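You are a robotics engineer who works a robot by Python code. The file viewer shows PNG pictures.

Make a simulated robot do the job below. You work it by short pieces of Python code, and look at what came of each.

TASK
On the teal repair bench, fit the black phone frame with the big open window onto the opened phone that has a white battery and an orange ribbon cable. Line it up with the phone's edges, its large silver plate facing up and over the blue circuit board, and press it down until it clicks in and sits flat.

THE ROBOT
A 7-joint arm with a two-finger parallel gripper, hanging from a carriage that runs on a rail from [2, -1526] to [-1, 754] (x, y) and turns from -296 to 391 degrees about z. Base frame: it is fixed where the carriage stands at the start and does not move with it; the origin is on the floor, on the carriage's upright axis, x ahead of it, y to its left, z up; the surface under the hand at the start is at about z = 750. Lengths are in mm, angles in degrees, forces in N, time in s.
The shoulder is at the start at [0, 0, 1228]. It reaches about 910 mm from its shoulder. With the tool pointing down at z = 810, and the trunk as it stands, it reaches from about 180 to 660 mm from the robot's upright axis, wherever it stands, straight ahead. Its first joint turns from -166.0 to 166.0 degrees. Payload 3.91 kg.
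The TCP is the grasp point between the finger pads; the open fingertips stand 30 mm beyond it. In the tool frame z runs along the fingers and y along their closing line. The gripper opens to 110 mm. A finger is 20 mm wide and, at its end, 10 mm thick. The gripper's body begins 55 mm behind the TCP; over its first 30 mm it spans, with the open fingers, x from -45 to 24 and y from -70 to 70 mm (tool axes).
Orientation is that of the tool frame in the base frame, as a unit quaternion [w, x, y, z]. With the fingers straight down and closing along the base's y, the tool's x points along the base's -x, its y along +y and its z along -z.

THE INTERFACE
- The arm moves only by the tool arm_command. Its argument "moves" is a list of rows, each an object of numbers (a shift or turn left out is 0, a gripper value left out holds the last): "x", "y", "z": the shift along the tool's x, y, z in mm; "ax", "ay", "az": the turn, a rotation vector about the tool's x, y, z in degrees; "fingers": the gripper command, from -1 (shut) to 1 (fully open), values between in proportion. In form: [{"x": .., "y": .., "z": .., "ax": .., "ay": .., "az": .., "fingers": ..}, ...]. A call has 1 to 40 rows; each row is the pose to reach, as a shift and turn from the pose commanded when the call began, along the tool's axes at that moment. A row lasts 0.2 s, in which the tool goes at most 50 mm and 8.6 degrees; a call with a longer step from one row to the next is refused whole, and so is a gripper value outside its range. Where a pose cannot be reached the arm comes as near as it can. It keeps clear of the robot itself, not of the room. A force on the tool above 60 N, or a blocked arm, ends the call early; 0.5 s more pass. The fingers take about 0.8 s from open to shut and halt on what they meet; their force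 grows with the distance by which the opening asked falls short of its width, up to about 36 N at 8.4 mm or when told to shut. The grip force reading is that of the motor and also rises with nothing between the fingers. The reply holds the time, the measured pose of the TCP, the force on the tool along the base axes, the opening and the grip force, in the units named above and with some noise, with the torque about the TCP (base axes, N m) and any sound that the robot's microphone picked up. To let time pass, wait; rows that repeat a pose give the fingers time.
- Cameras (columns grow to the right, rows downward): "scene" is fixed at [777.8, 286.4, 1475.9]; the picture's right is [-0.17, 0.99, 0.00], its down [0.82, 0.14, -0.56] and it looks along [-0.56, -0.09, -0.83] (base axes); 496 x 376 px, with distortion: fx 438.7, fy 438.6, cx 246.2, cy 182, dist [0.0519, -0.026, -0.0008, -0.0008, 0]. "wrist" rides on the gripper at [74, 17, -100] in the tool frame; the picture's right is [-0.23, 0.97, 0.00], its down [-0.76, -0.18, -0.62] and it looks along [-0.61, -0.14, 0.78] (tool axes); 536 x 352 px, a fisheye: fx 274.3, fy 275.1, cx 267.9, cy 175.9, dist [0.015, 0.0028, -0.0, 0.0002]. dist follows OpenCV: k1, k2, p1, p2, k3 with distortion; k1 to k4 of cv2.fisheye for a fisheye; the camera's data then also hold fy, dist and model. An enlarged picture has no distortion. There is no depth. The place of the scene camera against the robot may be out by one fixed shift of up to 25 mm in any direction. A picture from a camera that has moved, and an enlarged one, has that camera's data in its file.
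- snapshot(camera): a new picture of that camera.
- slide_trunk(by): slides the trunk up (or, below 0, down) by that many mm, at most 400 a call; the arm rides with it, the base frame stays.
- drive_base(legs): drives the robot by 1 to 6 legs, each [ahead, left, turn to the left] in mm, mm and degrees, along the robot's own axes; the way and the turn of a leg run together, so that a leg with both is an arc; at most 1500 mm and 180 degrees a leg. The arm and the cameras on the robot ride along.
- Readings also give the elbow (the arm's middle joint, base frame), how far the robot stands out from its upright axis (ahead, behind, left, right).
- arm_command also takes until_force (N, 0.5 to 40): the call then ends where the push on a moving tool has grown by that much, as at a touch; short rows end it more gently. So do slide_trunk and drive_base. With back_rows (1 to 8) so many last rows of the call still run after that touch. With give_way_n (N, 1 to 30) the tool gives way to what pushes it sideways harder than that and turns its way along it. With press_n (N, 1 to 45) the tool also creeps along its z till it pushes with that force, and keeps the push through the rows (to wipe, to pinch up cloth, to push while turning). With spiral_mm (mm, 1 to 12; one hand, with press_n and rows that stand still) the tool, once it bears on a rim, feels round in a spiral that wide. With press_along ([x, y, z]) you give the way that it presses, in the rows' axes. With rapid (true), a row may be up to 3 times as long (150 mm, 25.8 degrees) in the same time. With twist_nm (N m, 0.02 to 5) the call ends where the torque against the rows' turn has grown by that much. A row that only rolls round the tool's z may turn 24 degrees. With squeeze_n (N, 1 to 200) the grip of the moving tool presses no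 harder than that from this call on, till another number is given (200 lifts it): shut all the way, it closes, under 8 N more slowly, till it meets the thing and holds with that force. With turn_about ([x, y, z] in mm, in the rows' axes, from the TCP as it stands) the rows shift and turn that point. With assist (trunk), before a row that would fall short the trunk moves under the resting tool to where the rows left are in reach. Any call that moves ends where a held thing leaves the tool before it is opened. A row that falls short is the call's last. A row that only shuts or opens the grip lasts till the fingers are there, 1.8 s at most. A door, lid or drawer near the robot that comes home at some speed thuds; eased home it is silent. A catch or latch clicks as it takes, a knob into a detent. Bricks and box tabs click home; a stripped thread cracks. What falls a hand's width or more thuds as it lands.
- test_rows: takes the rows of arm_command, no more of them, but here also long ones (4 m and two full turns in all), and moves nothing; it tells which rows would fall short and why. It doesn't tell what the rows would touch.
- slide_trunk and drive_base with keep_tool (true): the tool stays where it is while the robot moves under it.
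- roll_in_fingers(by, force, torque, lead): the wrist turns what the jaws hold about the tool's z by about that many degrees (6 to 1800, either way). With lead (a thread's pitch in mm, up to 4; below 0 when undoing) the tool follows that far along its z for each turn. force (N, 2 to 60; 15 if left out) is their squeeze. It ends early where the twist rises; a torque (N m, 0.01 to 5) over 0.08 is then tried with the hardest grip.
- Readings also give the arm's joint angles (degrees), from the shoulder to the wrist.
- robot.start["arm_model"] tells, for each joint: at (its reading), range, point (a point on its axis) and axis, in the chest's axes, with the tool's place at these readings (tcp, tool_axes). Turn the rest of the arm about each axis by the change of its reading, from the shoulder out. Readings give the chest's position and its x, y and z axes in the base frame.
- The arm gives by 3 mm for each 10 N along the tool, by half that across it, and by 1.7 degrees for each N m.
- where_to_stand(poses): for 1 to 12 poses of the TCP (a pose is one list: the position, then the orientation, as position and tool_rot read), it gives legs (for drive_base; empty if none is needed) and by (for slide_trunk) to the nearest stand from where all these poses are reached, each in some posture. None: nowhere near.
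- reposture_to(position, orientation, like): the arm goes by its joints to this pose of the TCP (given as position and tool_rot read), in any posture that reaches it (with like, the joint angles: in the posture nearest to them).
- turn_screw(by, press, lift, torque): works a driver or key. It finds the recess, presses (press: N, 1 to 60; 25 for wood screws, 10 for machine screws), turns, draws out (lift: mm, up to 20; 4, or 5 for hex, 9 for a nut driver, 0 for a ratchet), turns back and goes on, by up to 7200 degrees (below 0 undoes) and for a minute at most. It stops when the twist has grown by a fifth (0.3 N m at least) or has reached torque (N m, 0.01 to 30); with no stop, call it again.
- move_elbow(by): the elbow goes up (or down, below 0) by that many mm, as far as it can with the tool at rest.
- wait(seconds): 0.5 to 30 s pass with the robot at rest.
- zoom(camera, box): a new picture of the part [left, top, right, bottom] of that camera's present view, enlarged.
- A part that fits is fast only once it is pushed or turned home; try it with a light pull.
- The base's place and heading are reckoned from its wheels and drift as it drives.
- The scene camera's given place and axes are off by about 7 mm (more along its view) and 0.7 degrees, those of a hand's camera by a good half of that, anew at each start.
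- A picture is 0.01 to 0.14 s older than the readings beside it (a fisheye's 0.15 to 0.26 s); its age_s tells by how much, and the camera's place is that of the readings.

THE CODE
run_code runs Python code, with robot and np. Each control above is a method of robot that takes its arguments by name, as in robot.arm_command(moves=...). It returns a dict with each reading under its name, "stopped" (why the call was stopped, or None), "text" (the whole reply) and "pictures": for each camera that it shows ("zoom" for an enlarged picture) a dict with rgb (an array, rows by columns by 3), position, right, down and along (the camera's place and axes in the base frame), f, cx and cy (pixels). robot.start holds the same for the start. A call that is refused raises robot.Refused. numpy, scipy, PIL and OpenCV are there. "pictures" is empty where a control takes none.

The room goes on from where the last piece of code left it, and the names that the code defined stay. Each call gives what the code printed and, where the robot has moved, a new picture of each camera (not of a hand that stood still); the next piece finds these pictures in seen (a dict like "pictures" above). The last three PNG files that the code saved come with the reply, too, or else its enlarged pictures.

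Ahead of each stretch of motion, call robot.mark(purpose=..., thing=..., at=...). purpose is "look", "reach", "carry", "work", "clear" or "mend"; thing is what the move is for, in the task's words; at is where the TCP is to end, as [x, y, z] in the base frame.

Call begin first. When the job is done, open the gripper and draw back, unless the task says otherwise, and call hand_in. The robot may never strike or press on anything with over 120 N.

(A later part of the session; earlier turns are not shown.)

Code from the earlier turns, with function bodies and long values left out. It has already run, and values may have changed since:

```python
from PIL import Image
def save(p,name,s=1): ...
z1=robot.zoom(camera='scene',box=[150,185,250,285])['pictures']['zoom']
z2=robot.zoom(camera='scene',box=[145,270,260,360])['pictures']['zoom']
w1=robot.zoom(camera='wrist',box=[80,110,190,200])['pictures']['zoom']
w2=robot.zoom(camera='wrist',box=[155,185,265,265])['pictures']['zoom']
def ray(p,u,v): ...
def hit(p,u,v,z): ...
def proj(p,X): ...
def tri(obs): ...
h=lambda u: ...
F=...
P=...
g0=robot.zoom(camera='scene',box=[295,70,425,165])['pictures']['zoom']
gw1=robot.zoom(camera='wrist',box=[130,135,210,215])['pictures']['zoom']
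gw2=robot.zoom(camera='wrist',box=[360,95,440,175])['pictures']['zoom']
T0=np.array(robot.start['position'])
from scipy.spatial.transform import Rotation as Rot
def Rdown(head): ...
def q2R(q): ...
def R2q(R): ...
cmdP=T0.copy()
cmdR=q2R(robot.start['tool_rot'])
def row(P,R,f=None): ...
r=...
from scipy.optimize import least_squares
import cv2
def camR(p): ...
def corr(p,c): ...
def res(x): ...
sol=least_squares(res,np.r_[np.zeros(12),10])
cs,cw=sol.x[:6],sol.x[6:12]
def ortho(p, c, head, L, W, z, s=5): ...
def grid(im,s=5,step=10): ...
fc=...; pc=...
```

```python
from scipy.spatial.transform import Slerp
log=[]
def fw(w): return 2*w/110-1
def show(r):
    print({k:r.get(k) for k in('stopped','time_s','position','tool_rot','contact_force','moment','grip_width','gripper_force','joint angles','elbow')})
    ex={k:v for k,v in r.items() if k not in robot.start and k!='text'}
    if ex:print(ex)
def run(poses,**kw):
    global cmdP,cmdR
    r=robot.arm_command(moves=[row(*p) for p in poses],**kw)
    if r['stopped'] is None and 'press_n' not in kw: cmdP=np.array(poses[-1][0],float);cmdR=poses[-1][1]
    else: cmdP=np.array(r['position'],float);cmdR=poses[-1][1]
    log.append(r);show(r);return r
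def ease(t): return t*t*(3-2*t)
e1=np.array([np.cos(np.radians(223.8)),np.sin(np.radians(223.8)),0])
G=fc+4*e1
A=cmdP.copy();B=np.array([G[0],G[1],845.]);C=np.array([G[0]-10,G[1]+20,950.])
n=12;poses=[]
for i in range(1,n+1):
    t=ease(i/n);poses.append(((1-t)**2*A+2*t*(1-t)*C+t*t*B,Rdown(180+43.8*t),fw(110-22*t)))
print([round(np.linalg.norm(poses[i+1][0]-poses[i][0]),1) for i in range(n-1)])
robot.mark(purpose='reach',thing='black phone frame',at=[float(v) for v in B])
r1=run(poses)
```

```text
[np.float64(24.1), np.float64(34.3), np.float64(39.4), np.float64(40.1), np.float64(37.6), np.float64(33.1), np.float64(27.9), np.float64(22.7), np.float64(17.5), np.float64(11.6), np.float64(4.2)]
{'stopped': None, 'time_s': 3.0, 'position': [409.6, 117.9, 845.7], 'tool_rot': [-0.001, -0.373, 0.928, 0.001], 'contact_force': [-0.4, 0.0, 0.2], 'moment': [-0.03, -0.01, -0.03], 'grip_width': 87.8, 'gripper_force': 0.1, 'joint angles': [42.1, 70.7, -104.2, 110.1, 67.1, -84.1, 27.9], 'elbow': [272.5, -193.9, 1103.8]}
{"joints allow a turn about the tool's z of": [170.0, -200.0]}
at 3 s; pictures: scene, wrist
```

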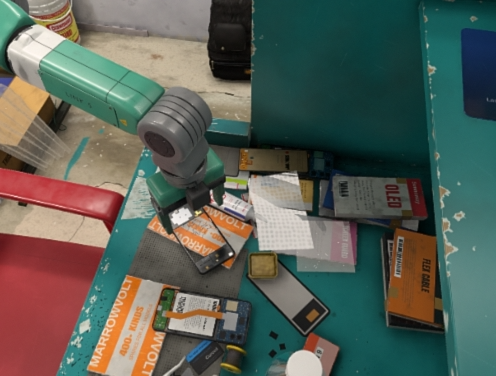

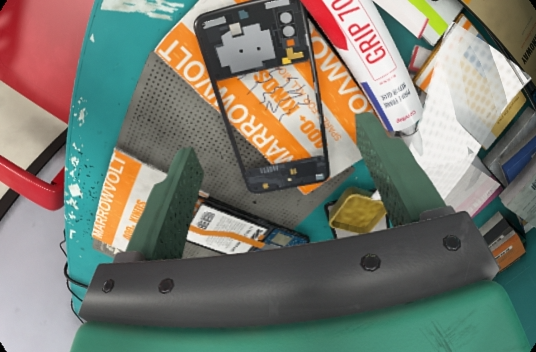

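```python
print(r1['text'])
def Z(cam,box): return robot.zoom(camera=cam,box=box)['pictures']['zoom']
w3=Z('wrist',[170,0,370,200]);w3a=Z('wrist',[190,0,320,130]);w3b=Z('wrist',[220,90,340,210]);w3c=Z('wrist',[180,165,320,305])
s3=Z('scene',[145,170,245,245])
print({a:b for a,b in w3.items() if a!='rgb'})
print(q2R(r1['tool_rot']).T@(w3['position']-r1['position']), cmdP)
Image.fromarray(grid(ortho(corr(w3,cw),fc,224,200,150,758.5))).save('a.png')
save(w3,'b.png',2);save(s3,'c.png',2)
```

```text
time_s: 3.0
position: [409.6, 117.9, 845.7]
tool_rot: [-0.001, -0.373, 0.928, 0.001]
contact_force: [-0.4, 0.0, 0.2]
moment: [-0.03, -0.01, -0.03]
grip_width: 87.8
gripper_force: 0.1
joint angles: [42.1, 70.7, -104.2, 110.1, 67.1, -84.1, 27.9]
elbow: [272.5, -193.9, 1103.8]
joints allow a turn about the tool's z of: [170.0, -200.0]
trunk travel left (down, up): [-150.0, 430.0]
robot x, y, heading: [2.8, -2.9, 0.1]
stands out: [467.0, 100.0, 174.0, 262.0]
chest position: [-0.6, 1.6, 1227.7]
chest axes: [[1.0, 0.0, -0.0001], [0.0, 1.0, 0.0], [0.0001, 0.0, 1.0]]
{'position': array([345.2,  79.3, 946.6]), 'right': array([-0.5095,  0.8604,  0.0031]), 'down': array([0.6757, 0.3979, 0.6206]), 'along': array([ 0.5327,  0.3183, -0.7841]), 'f': 605.1, 'cx': 261.6, 'cy': 475.5, 'age_s': 0.197}
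[  73.31164183   16.96909194 -100.774913  ] [409.32028458 116.47557544 845.        ]
at 3 s; pictures: a.png, b.png, c.png
```

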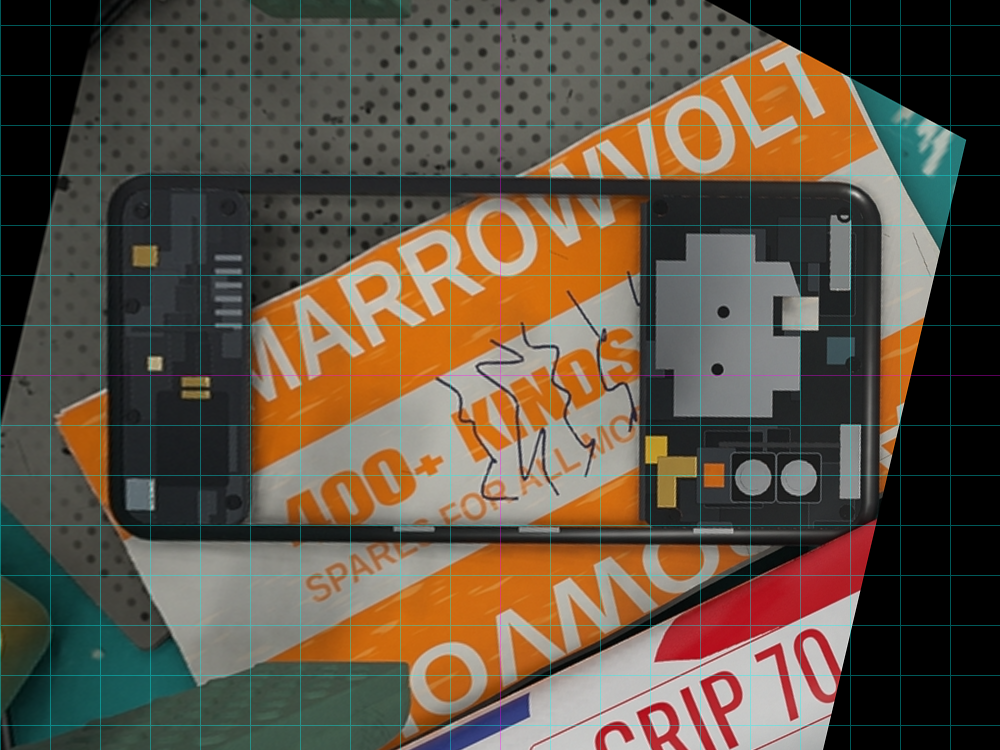

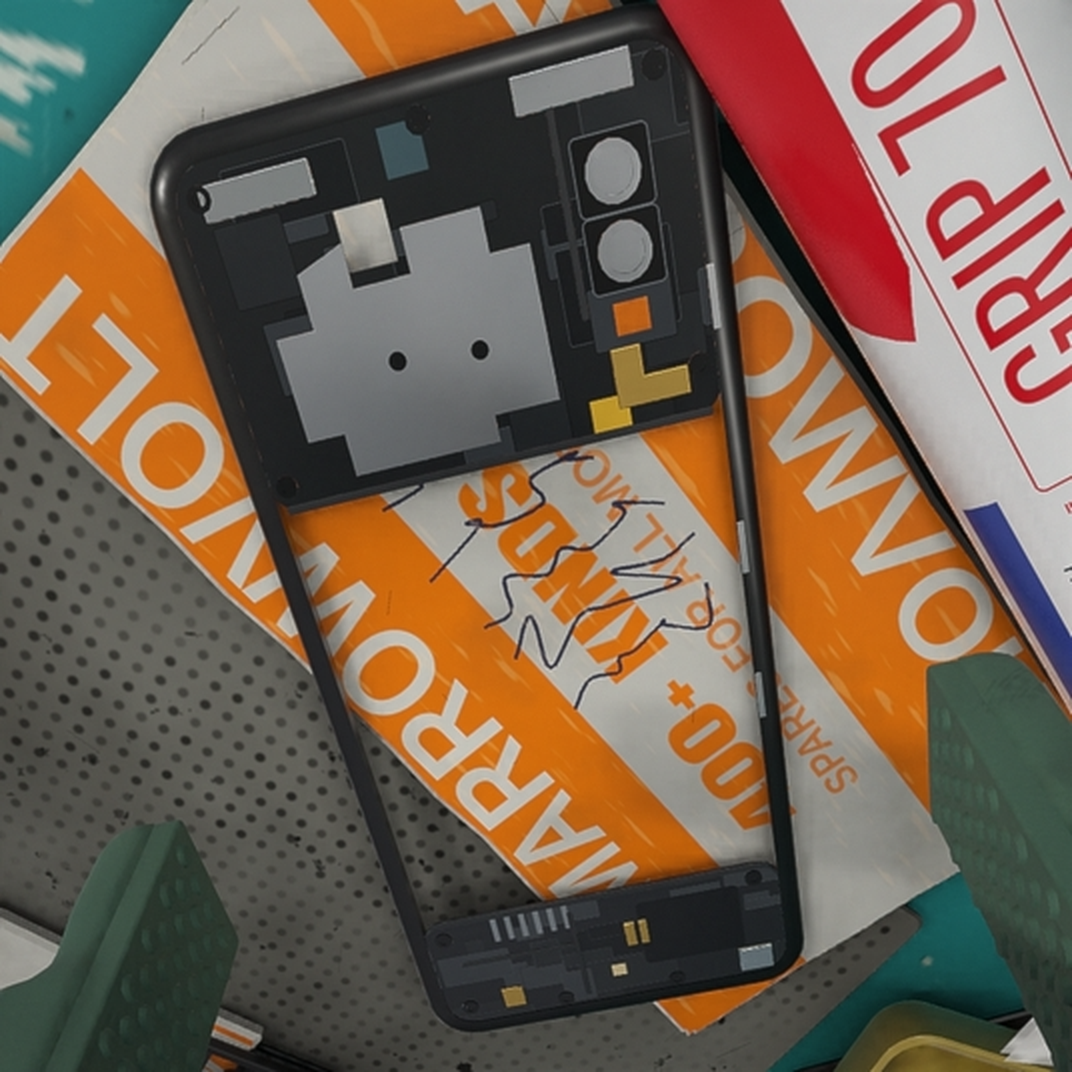

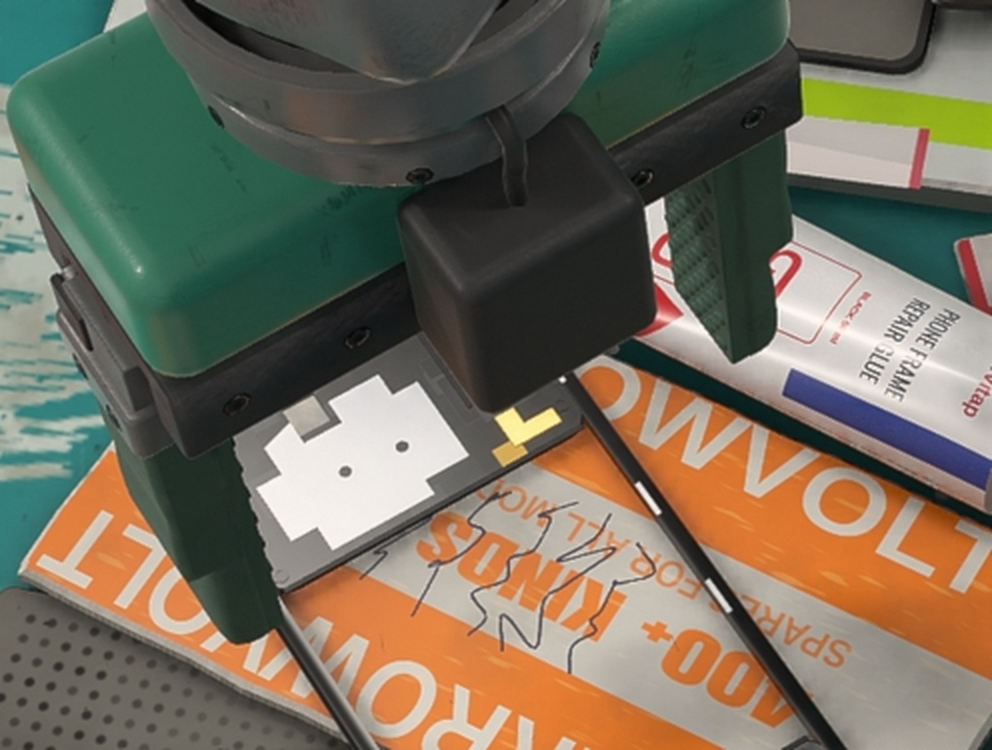

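```python
w3d=Z('wrist',[80,130,190,260]);w3e=Z('wrist',[140,20,260,140]);w3f=Z('wrist',[390,20,530,200])
gw3=Z('wrist',[160,135,220,195]);gw4=Z('wrist',[335,100,395,160])
s4=Z('scene',[80,270,190,376]);s5=Z('scene',[240,165,360,275])
def gray(im):
    return cv2.GaussianBlur(cv2.cvtColor(im,cv2.COLOR_RGB2GRAY),(0,0),0.9).astype(np.float32)
def o2w(c,head,L,W,z,s,u,v):
    a=np.radians(head);e1=np.array([np.cos(a),np.sin(a),0]);e2=np.array([-np.sin(a),np.cos(a),0])
    return np.array([c[0],c[1],z])+(u/s-L/2)*e1+(W/2-v/s)*e2
def match(views,c,head,L,W,z,s=5,hw=13,sr=32,th=0.85,nmax=250):
    # views: list of (key, raw pic, corrected pic); first is the reference
    ims=[gray(ortho(v[2],c,head,L,W,z,s)) for v in views]
    m=cv2.erode((ims[0]>0.5).astype(np.uint8),np.ones((2*hw+9,2*hw+9),np.uint8))
    pts=cv2.goodFeaturesToTrack(ims[0],nmax,0.03,14,mask=m,blockSize=9);out=[]
    for u,v in pts.reshape(-1,2).astype(int):
        R=hw+sr
        if u<R or v<R or u>=ims[0].shape[1]-R or v>=ims[0].shape[0]-R: continue
        T=ims[0][v-hw:v+hw+1,u-hw:u+hw+1]
        obs=[(views[0][0],views[0][1],*proj(views[0][2],o2w(c,head,L,W,z,s,u,v))[0])]
        for vw,im in zip(views[1:],ims[1:]):
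            if any(o[0]==vw[0] for o in obs):continue
            S=cv2.matchTemplate(im[v-R:v+R+1,u-R:u+R+1],T,cv2.TM_CCOEFF_NORMED)
            j,i=np.unravel_index(S.argmax(),S.shape)
            if S[j,i]<th or min(i,j)<1 or max(i,j)>2*sr-1:continue
            S2=S.copy();S2[max(0,j-5):j+6,max(0,i-5):i+6]=-1
            if S2.max()>S[j,i]-0.1:continue
            di=0.5*(S[j,i-1]-S[j,i+1])/(S[j,i-1]-2*S[j,i]+S[j,i+1]);dj=0.5*(S[j-1,i]-S[j+1,i])/(S[j-1,i]-2*S[j,i]+S[j+1,i])
            obs.append((vw[0],vw[1],*proj(vw[2],o2w(c,head,L,W,z,s,u+i+di-sr,v+j+dj-sr))[0]))
        if len(obs)>1:out.append(obs)
    return out
CAL={'s':cs.copy(),'w0':cw.copy(),'w1':cw.copy()}
V=lambda k,p:(k,p,corr(p,CAL[k]))
tr=match([V('s',z1),V('w0',w1),V('w0',gw1),V('w1',w3a),V('w1',w3b),V('w1',w3e)],fc,224,230,170,758.5)
tr2=match([V('s',z2),V('w0',w2),V('w1',w3c),V('w1',w3d)],pc,90,220,150,759)
tr3=match([V('s',s4),V('w0',w2),V('w1',w3d)],[570,60],90,140,170,757)
tr4=match([V('s',s5),V('w1',w3f)],[400,290],90,220,200,760)
print([ (len(t),sum(len(o)==3 for o in t)) for t in(tr,tr2,tr3,tr4)])
save(gw3,'a.png',2);save(gw4,'b.png',2);save(w3c,'c.png',2)
```

```text
[(92, 46), (165, 84), (81, 0), (1, 0)]
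at 3 s; pictures: a.png, b.png, c.png
```

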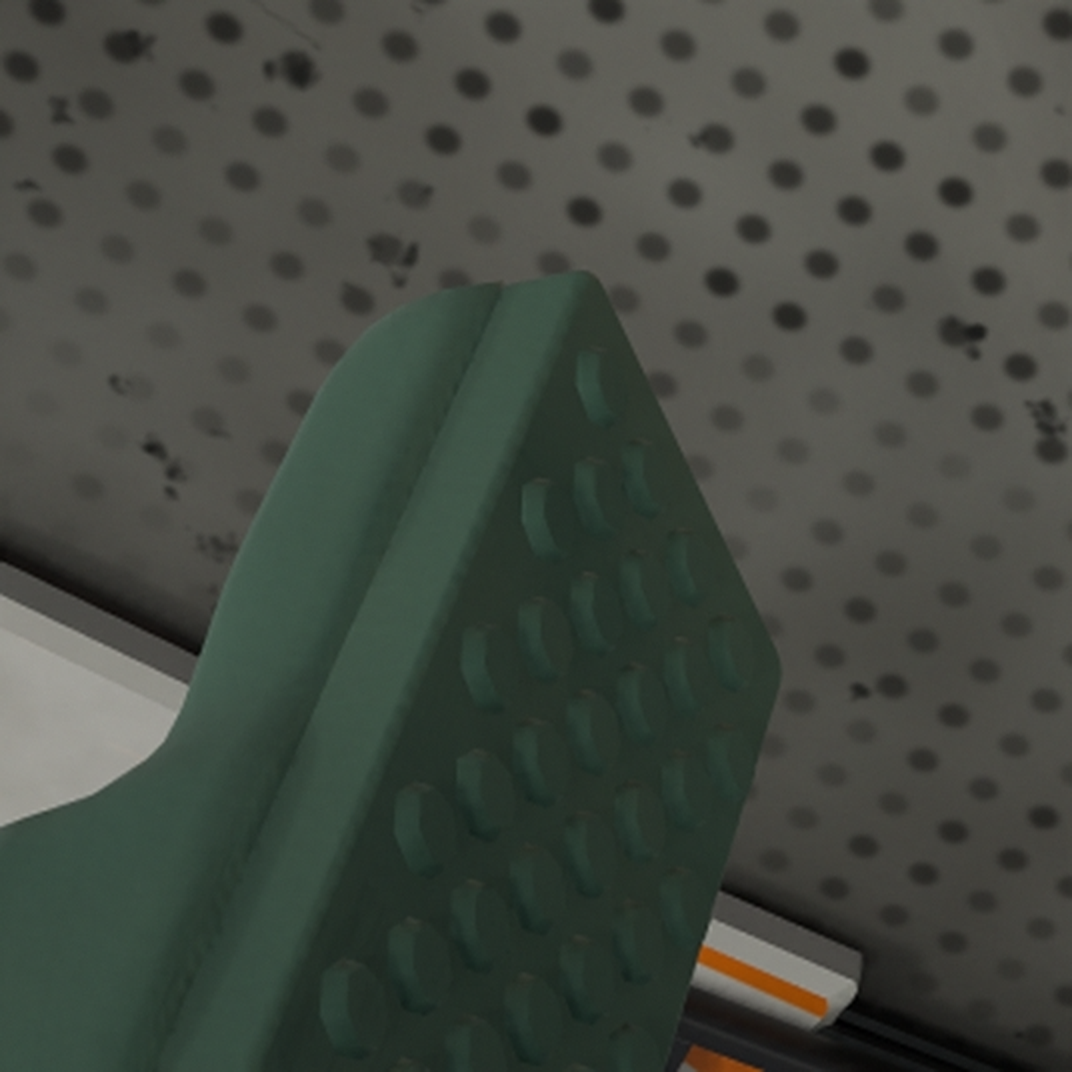

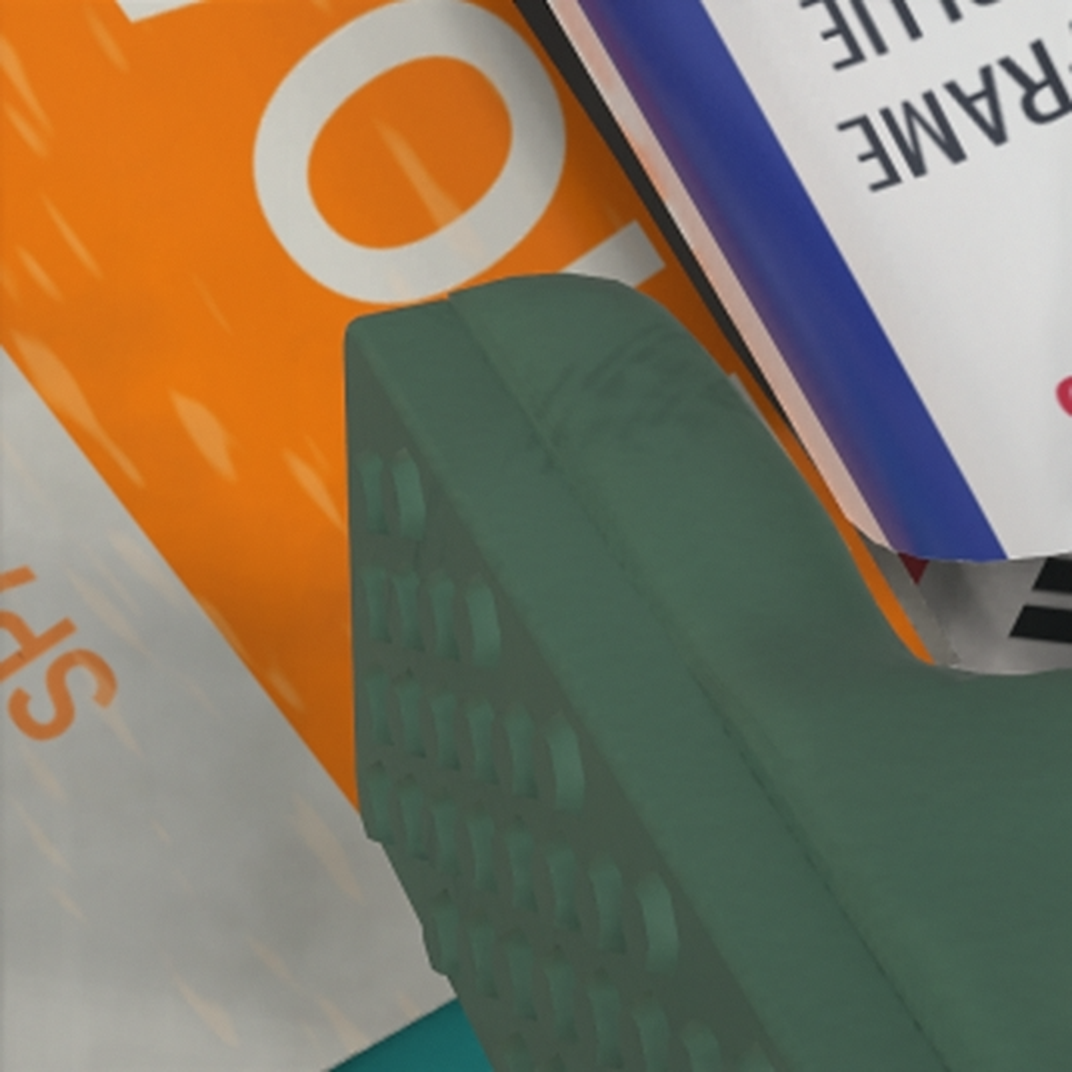

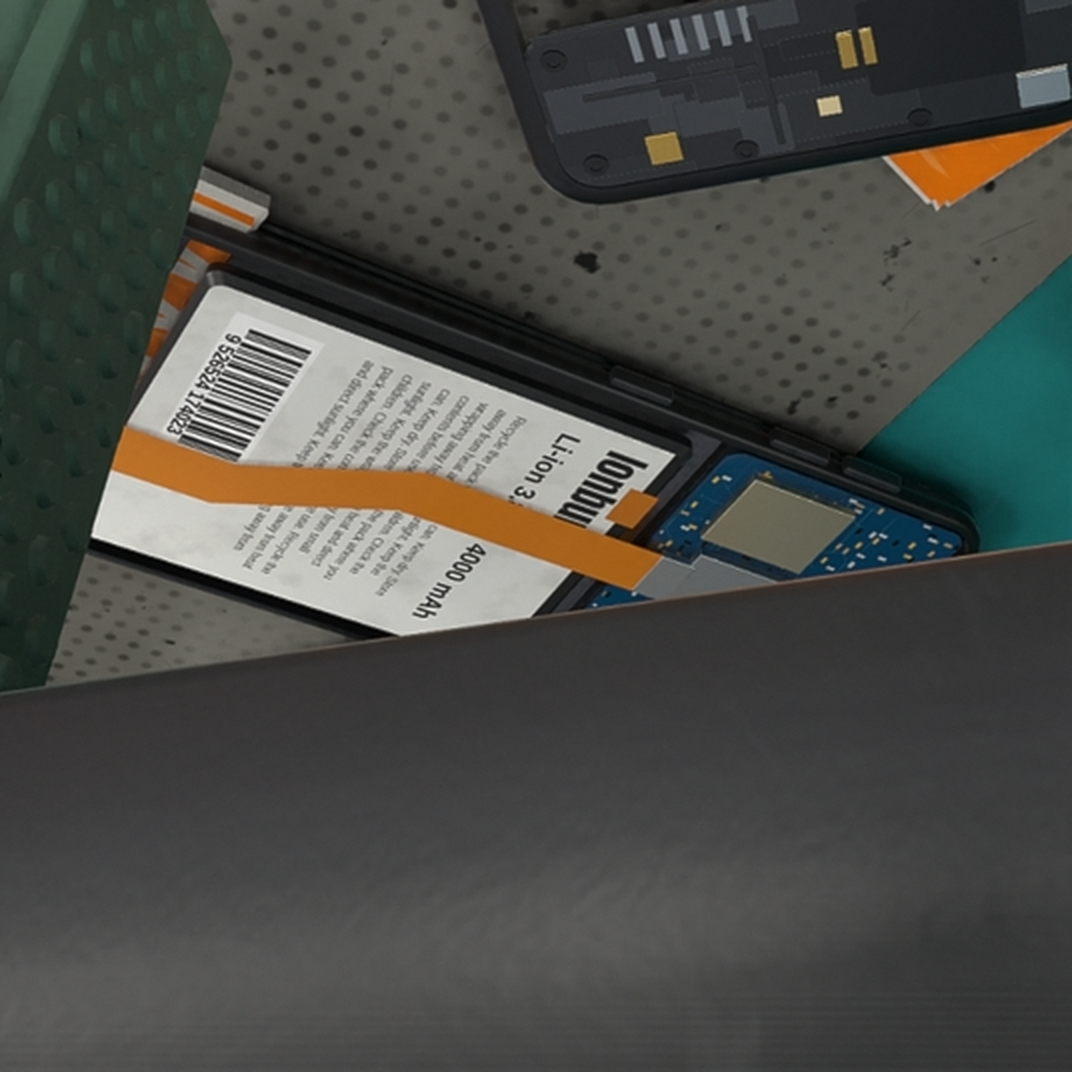

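```python
Rct=Rot.from_matrix([q2R(robot.start['tool_rot']).T@camR(w1),q2R(r1['tool_rot']).T@camR(w3)]).mean().as_matrix();Pct=np.array([73.8,17.3,-100.4])
def toolpose(p):
    R=camR(p)@Rct.T;return np.array(p['position'])-R@Pct,R
POSE={'w0':w1,'w1':w3};WID={'w0':109.9,'w1':87.8}
def nd(p,u,v):
    d=np.array([(u-p['cx'])/p['f'],(v-p['cy'])/p['f'],1]);return d/np.linalg.norm(d)
# (pose key, camera, pic, sx, sy, uv)
TIPS=[('w0','w',gw1,1,-1,(637,247)),('w0','w',gw1,-1,-1,(804,554)),('w0','w',gw2,1,1,(185,329)),('w0','w',gw2,-1,1,(177,662)),
('w1','w',gw3,1,-1,(593,268)),('w1','w',gw3,-1,-1,(784,663)),('w1','w',gw4,1,1,(344,321)),('w1','w',gw4,-1,1,(357,800)),
('w0','s',g0,-1,-1,(119,556)),('w0','s',g0,-1,1,(680,629)),('w0','s',g0,1,1,(680,556)),
('w1','s',s3,-1,1,(733,364)),('w1','s',s3,1,1,(676,287)),('w1','s',s3,-1,-1,(279,627))]
SCR=[('w0',g0,-1,0,(232,284)),('w0',g0,-1,1,(350,298)),('w0',g0,1,1,(642,334)),('w0',g0,1,0,(763,348)),('w1',s3,-1,0,(236,404)),('w1',s3,-1,1,(358,336)),('w1',s3,1,0,(754,116))]
TR=tr+tr2+tr3
Rs0=camR(z1);Ps0=np.array(z1['position'])
rv=lambda v:Rot.from_rotvec(np.radians(v)).as_matrix()
def unpack(x):
    cams={'s':(Ps0+Rs0@x[:3],Rs0@rv(x[3:6]))};tools={}
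    pc_,rc_=Pct+Rct@x[6:9],Rct@rv(x[9:12])
    for i,k in enumerate(POSE):
        T,R=toolpose(POSE[k]);d=x[17+6*i:23+6*i];T=T+d[:3];R=rv(d[3:])@R
        tools[k]=(T,R);cams[k]=(T+R@pc_,R@rc_)
    return cams,tools
def pack_tracks(TR):
    keys=['s']+list(POSE);ti=[];ki=[];D=[]
    for i,t in enumerate(TR):
        for k,p,u,v in t: ti.append(i);ki.append(keys.index(k));D.append(nd(p,u,v))
    return keys,np.array(ti),np.array(ki),np.array(D)
def tri_all(cams,pk):
    keys,ti,ki,D=pk
    O=np.array([cams[k][0] for k in keys])[ki];R=np.array([cams[k][1] for k in keys])[ki]
    d=np.einsum('nij,nj->ni',R,D);M=np.eye(3)-d[:,:,None]*d[:,None,:]
    A=np.zeros((ti.max()+1,3,3));b=np.zeros((ti.max()+1,3));np.add.at(A,ti,M);np.add.at(b,ti,np.einsum('nij,nj->ni',M,O))
    X=np.linalg.solve(A,b[...,None])[...,0];return X,np.einsum('nij,nj->ni',M,X[ti]-O)
def resid(x,pk,parts=False):
    cams,tools=unpack(x);X,e=tri_all(cams,pk)
    e=e/0.08;e=e/np.sqrt(1+np.sum(e*e,1,keepdims=True)/4)
    r=[]
    for k,c,p,sx,sy,uv in TIPS:
        T,R=tools[k];o,Rc=cams['s' if c=='s' else k]
        r+=list(np.cross(T+R@[sx*x[12],sy*WID[k]/2,30]-o,Rc@nd(p,h(uv[0]),h(uv[1])))/0.4)
    for k,p,sy,j,uv in SCR:
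        T,R=tools[k];o,Rc=cams['s']
        r+=list(np.cross(T+R@[x[13],sy*x[15+j],x[14]]-o,Rc@nd(p,h(uv[0]),h(uv[1])))/0.3)
    pr=np.r_[x[:3]/15,x[3:6]/0.6,x[6:9]/3,x[9:12]/0.35,(x[12]-10)/0.5,(x[13]+18)/10,(x[14]+65)/20,(x[17:].reshape(-1,6)/[.5,.5,.5,.1,.1,.1]).ravel()]
    if parts:return X,e,np.array(r),pr
    return np.r_[e.ravel(),r,pr]
def solve(x0):
    global xs,CAMS,TOOLS,XP,good
    pk=pack_tracks(TR);x0=np.r_[x0,np.zeros(17+6*len(POSE)-len(x0))]
    so=least_squares(resid,x0,args=(pk,));xs=so.x;CAMS,TOOLS=unpack(xs)
    XP,e=tri_all(CAMS,pk);en=np.zeros(len(XP));np.maximum.at(en,pk[1],np.linalg.norm(e,axis=1));good=en<0.2
    print(np.round(xs[:17],2));print(np.round(xs[17:].reshape(-1,6),2));print('cost',so.cost,'median',np.median(en),'good',good.mean())
    print(np.round(np.linalg.norm(resid(xs,pk,True)[2].reshape(-1,3),axis=1),1))
def cp(k,p):
    q=dict(p);q['position']=CAMS[k][0];q['right'],q['down'],q['along']=CAMS[k][1].T;return q
pk=pack_tracks(TR)
def r0(x):
    cams,_=unpack(x);X,e=tri_all(cams,pk);_,_,a,b=resid(x,pk,True);return np.r_[e.ravel()/0.4,a,b]
x0=least_squares(r0,np.r_[cs,cw,10,-18,-65,47,26,np.zeros(12)],loss='soft_l1').x
solve(x0)
V=lambda k,p:(k,p,cp(k,p))
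def annot(p,c,head,L,W,z,X,s=5,base=0):
    im=ortho(p,c,head,L,W,z,s);a=np.radians(head);e1=np.array([np.cos(a),np.sin(a),0]);e2=np.array([-np.sin(a),np.cos(a),0])
    used=[]
    for x in X:
        u=int(((x-c)@e1+L/2)*s);v=int((W/2-(x-c)@e2)*s)
        if any(abs(u-a)<34 and abs(v-b)<14 for a,b in used):continue
        used.append((u,v))
        cv2.circle(im,(u,v),2,(255,0,0),-1);cv2.putText(im,'%.1f'%(x[2]-base),(u+2,v),0,0.42,(0,0,0),3);cv2.putText(im,'%.1f'%(x[2]-base),(u+2,v),0,0.42,(0,255,0),1)
    return im
Image.fromarray(annot(cp('s',z1),fc,224,200,150,758.5,XP[good],base=750)).save('a.png')
Image.fromarray(annot(cp('s',z2),pc,90,200,150,758.5,XP[good],base=750)).save('b.png')
Image.fromarray(grid(ortho(cp('w1',w3),fc,224,200,150,760))).save('c.png')
```

```text
[-1.432e+01 -1.157e+01  1.615e+01 -2.400e-01 -7.000e-02 -4.000e-02
 -3.750e+00 -4.700e+00  3.000e+00  2.300e-01  2.000e-02 -2.200e-01
  9.550e+00 -2.284e+01 -6.234e+01  4.545e+01  2.480e+01]
[[ 0.31 -0.92 -0.6  -0.03  0.01 -0.02]
 [-0.29  0.94  0.61  0.04  0.02  0.01]]
cost 147.89925574337235 median 0.018111304852149977 good 0.9497041420118343
[0.5 0.2 0.5 0.8 0.7 0.7 0.8 0.8 0.6 0.3 1.1 1.3 1.5 4.1 0.7 1.4 0.5 0.8
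 0.9 1.3 1.3]
at 3 s; pictures: a.png, b.png, c.png
```

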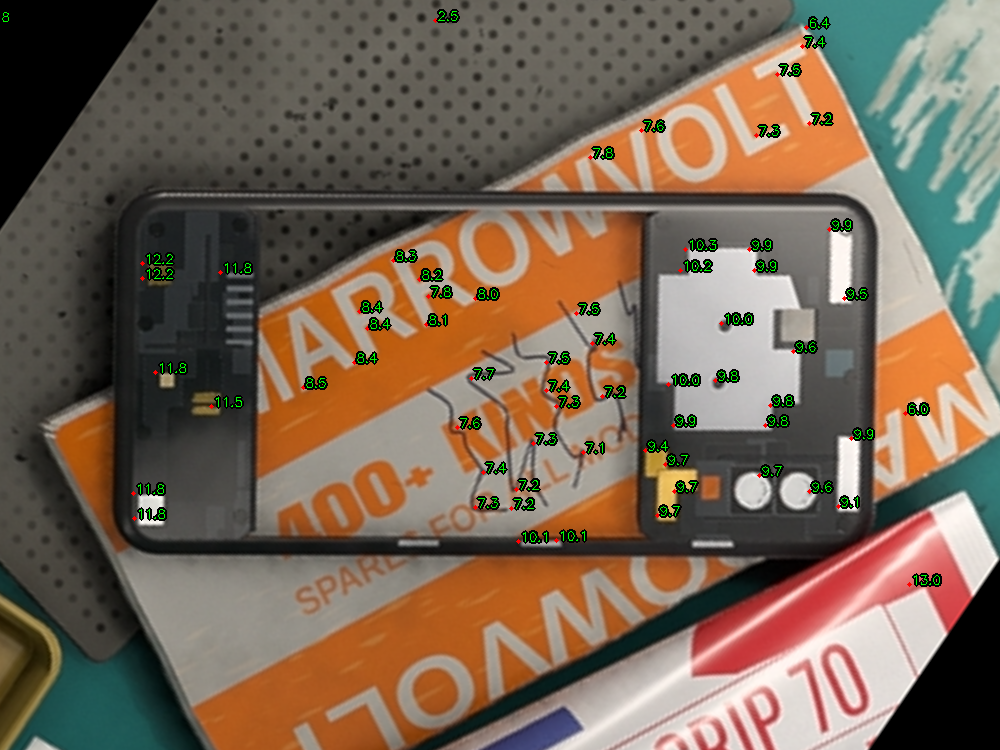

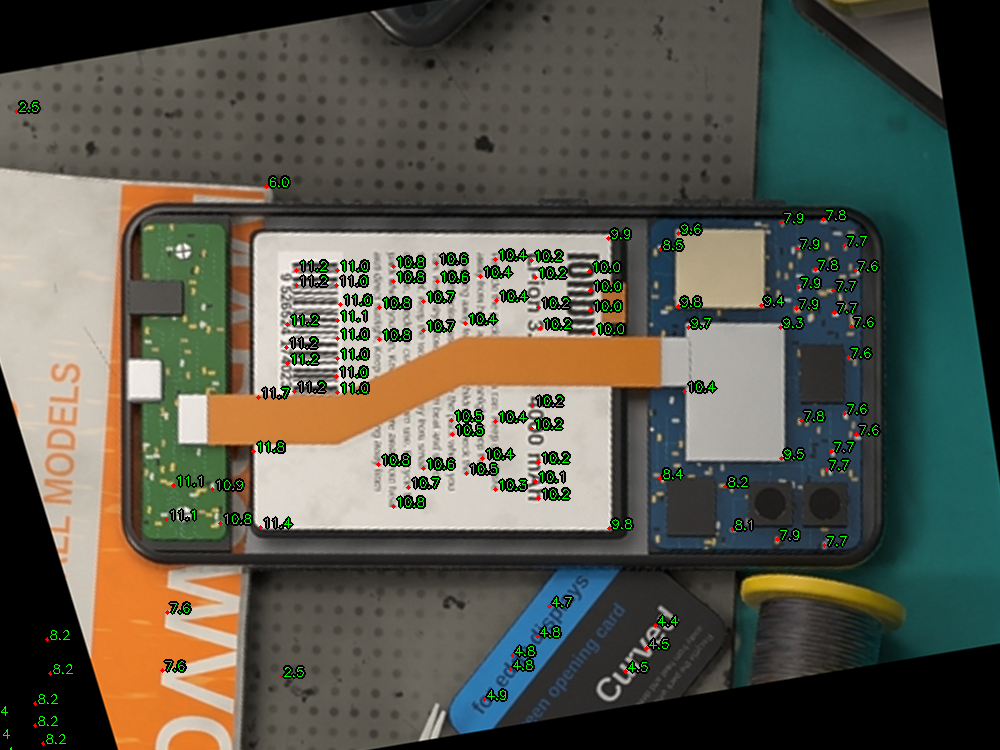

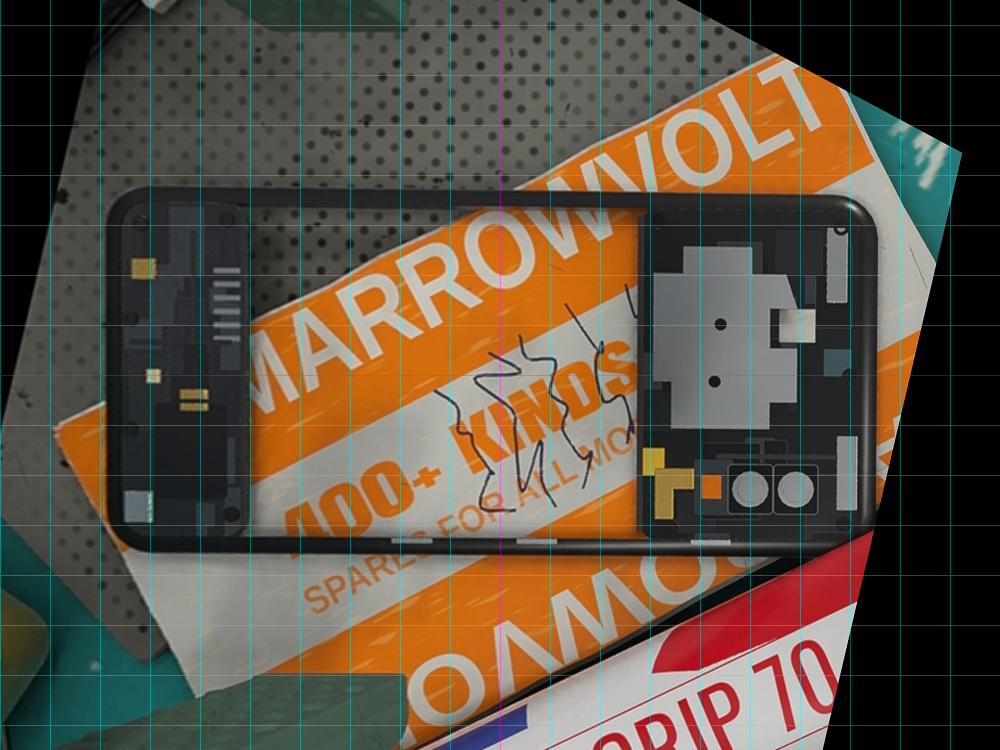

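```python
def basis(head,n):
    a=np.radians(head);n=n/np.linalg.norm(n);x=np.array([np.cos(a),np.sin(a),0]);x[2]=-(x@n)/n[2];x/=np.linalg.norm(x);return np.stack([x,np.cross(n,x),n],1)
def orthoB(p,O,Bm,L,W,z=0,s=5,c=(0,0)):
    U,Vv=np.meshgrid(np.arange(int(L*s))/s-L/2+c[0],W/2-np.arange(int(W*s))/s+c[1])
    X=O+U[...,None]*Bm[:,0]+Vv[...,None]*Bm[:,1]+z*Bm[:,2]
    uv=proj(p,X.reshape(-1,3)).reshape(U.shape+(2,)).astype(np.float32)
    return cv2.remap(np.asarray(p['rgb']).astype(np.uint8),uv[...,0],uv[...,1],cv2.INTER_CUBIC)
def plane(X,c):
    w=np.ones(len(X));A=np.c_[X[:,:2]-c[:2],np.ones(len(X))]
    for i in range(10):
        k=np.linalg.lstsq(A*w[:,None],X[:,2]*w,rcond=None)[0];e=A@k-X[:,2];w=1/np.sqrt(1+(e/0.1)**2)
    return np.array([-k[0],-k[1],1]),k[2],np.std(e)
Xg=XP[good];l=(Xg-fc)@basis(224,np.array([0,0,1.]))
mF=(abs(l[:,0])<76)&(abs(l[:,1])<32)&((l[:,0]>30)|(l[:,0]<-50))&(Xg[:,2]>759)
nF,zF,e=plane(Xg[mF],fc);print(nF,zF,e,mF.sum())
l=(Xg-pc)@basis(90,np.array([0,0,1.]))
mP=(l[:,0]>-45)&(l[:,0]<20)&(abs(l[:,1])<29)
nP,zP,e=plane(Xg[mP],pc);print(nP,zP,e,mP.sum())
BF=basis(223.7,nF);OF=np.r_[fc[:2],zF];BP=basis(90,nP);OP=np.r_[pc[:2],zP]
print(np.degrees(np.arcsin(BF[2,:2])),np.degrees(np.arcsin(BP[2,:2])))
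wc=Z('wrist',[275,0,335,45]);save(wc,'a.png',2)
Image.fromarray(np.vstack([grid(orthoB(cp(k,p),OF,BF,170,90,-1.0,6),6) for k,p in(('s',z1),('w1',w3))])).save('b.png')
Image.fromarray(np.vstack([grid(orthoB(cp(k,p),OP,BP,170,90,-1.0,6),6) for k,p in(('s',z2),('w0',w2))])).save('c.png')
```

```text
[-0.02075976 -0.0037413   1.        ] 760.6123701781021 0.17528395382548004 36
[6.25650000e-04 2.12536887e-02 1.00000000e+00] 760.3323422627557 0.023058907094402625 98
[-1.00792464  0.66655549] [-1.21756335  0.03583091]
at 3 s; pictures: a.png, b.png, c.png
```

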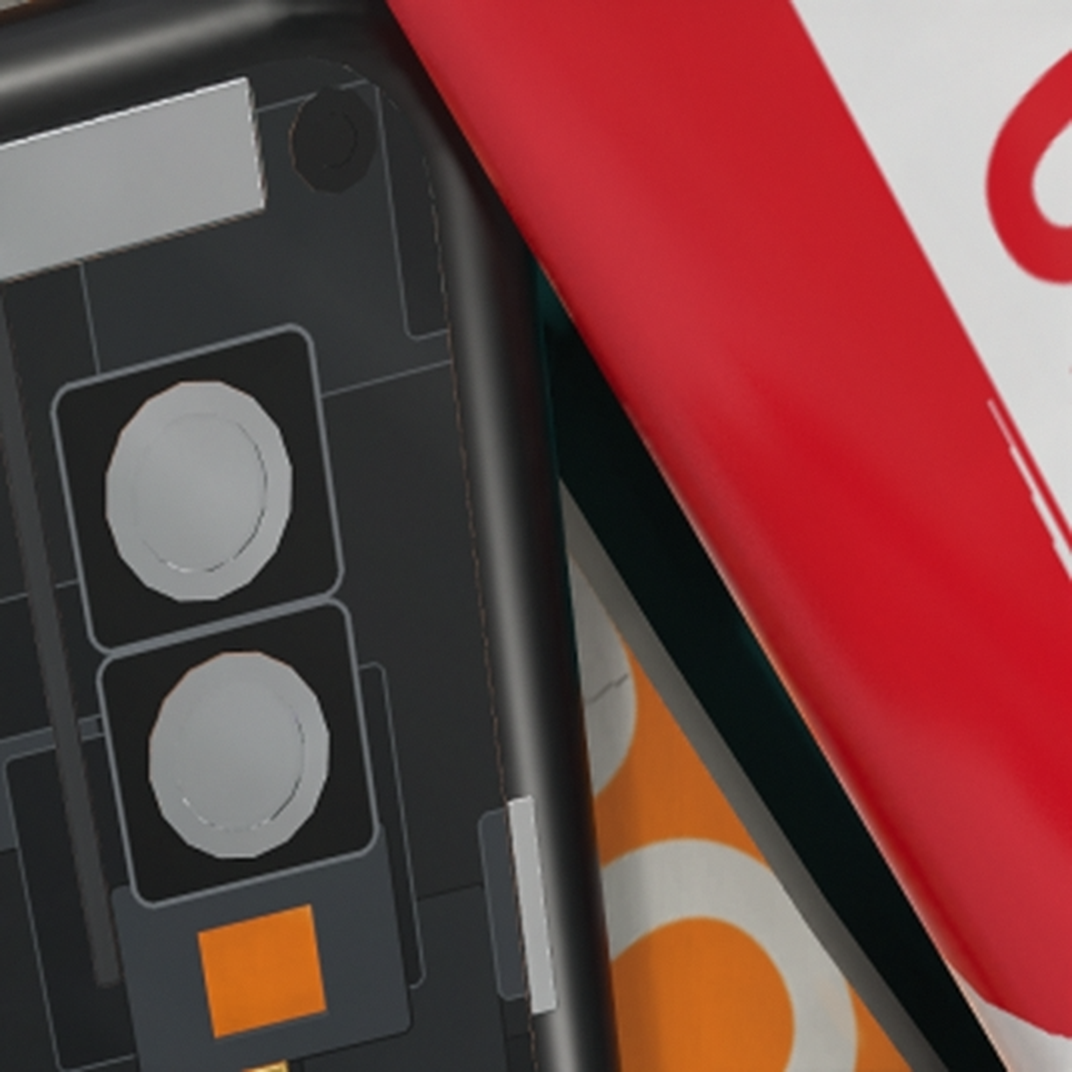

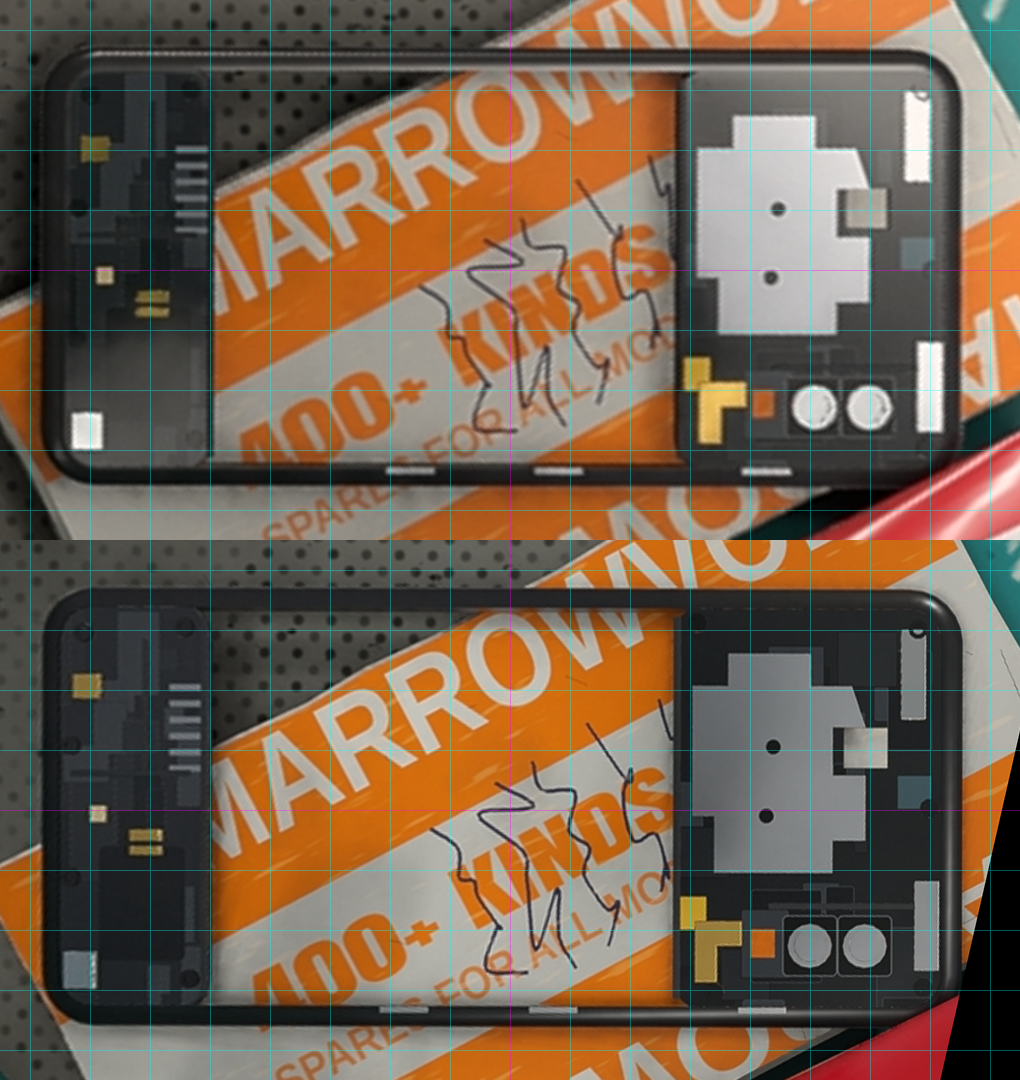

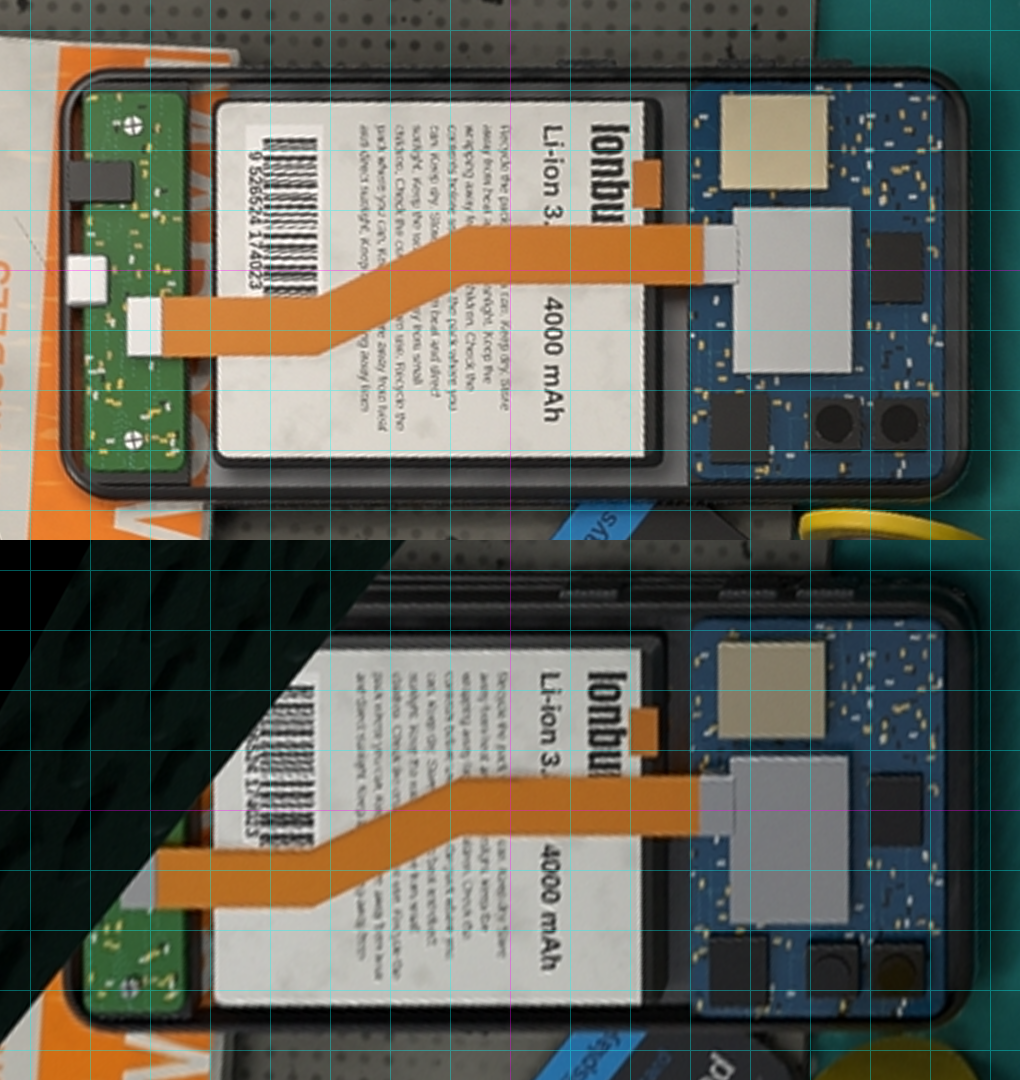

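```python
OF=OF+BF@[-1.25,0.5,0];BF=basis(223.55,nF)
FLIP=np.diag([1,-1,-1.])
def tocmd(k,P,R):
    # BA-frame target -> command frame, by the offset seen at pose k (must be the present pose)
    T,Rt=TOOLS[k];return cmdP+(np.array(P)-T),R@Rt.T@cmdR
print(TOOLS['w1'][0],cmdP,np.degrees(Rot.from_matrix(TOOLS['w1'][1]@cmdR.T).as_rotvec()))
Gp=OF+BF@[4,0,30+1.0];Pc,Rc=tocmd('w1',Gp,BF@FLIP)
def line(P,R,n,f=None,fn=ease):
    sl=Slerp([0,1],Rot.from_matrix([cmdR,R]));return [(cmdP+(P-cmdP)*fn(i/n),sl(fn(i/n)).as_matrix(),f) for i in range(1,n+1)]
robot.mark(purpose='reach',thing='black phone frame',at=[float(v) for v in Pc-[0,0,4]])
r2=run(line(Pc,Rc,5))
w4=Z('wrist',[150,0,390,240]);w4a=Z('wrist',[170,30,370,180]);s6=Z('scene',[150,190,250,285])
save(w4,'a.png',2);save(s6,'b.png',2)
```

```text
[409.78829876 118.98030743 846.63161842] [409.32028458 116.47557544 845.        ] [0.1144278  0.21656727 0.0182004 ]
{'stopped': None, 'time_s': 4.3, 'position': [411.8, 115.0, 790.5], 'tool_rot': [0.012, -0.372, 0.928, -0.002], 'contact_force': [-0.3, 0.0, 0.0], 'moment': [-0.01, 0.0, 0.0], 'grip_width': 87.8, 'gripper_force': 0.0, 'joint angles': [42.1, 67.3, -109.6, 106.1, 61.0, -78.4, 27.1], 'elbow': [262.8, -188.4, 1081.1]}
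{"joints allow a turn about the tool's z of": [190.0, -210.0]}
at 4 s; pictures: scene, wrist, a.png, b.png
```

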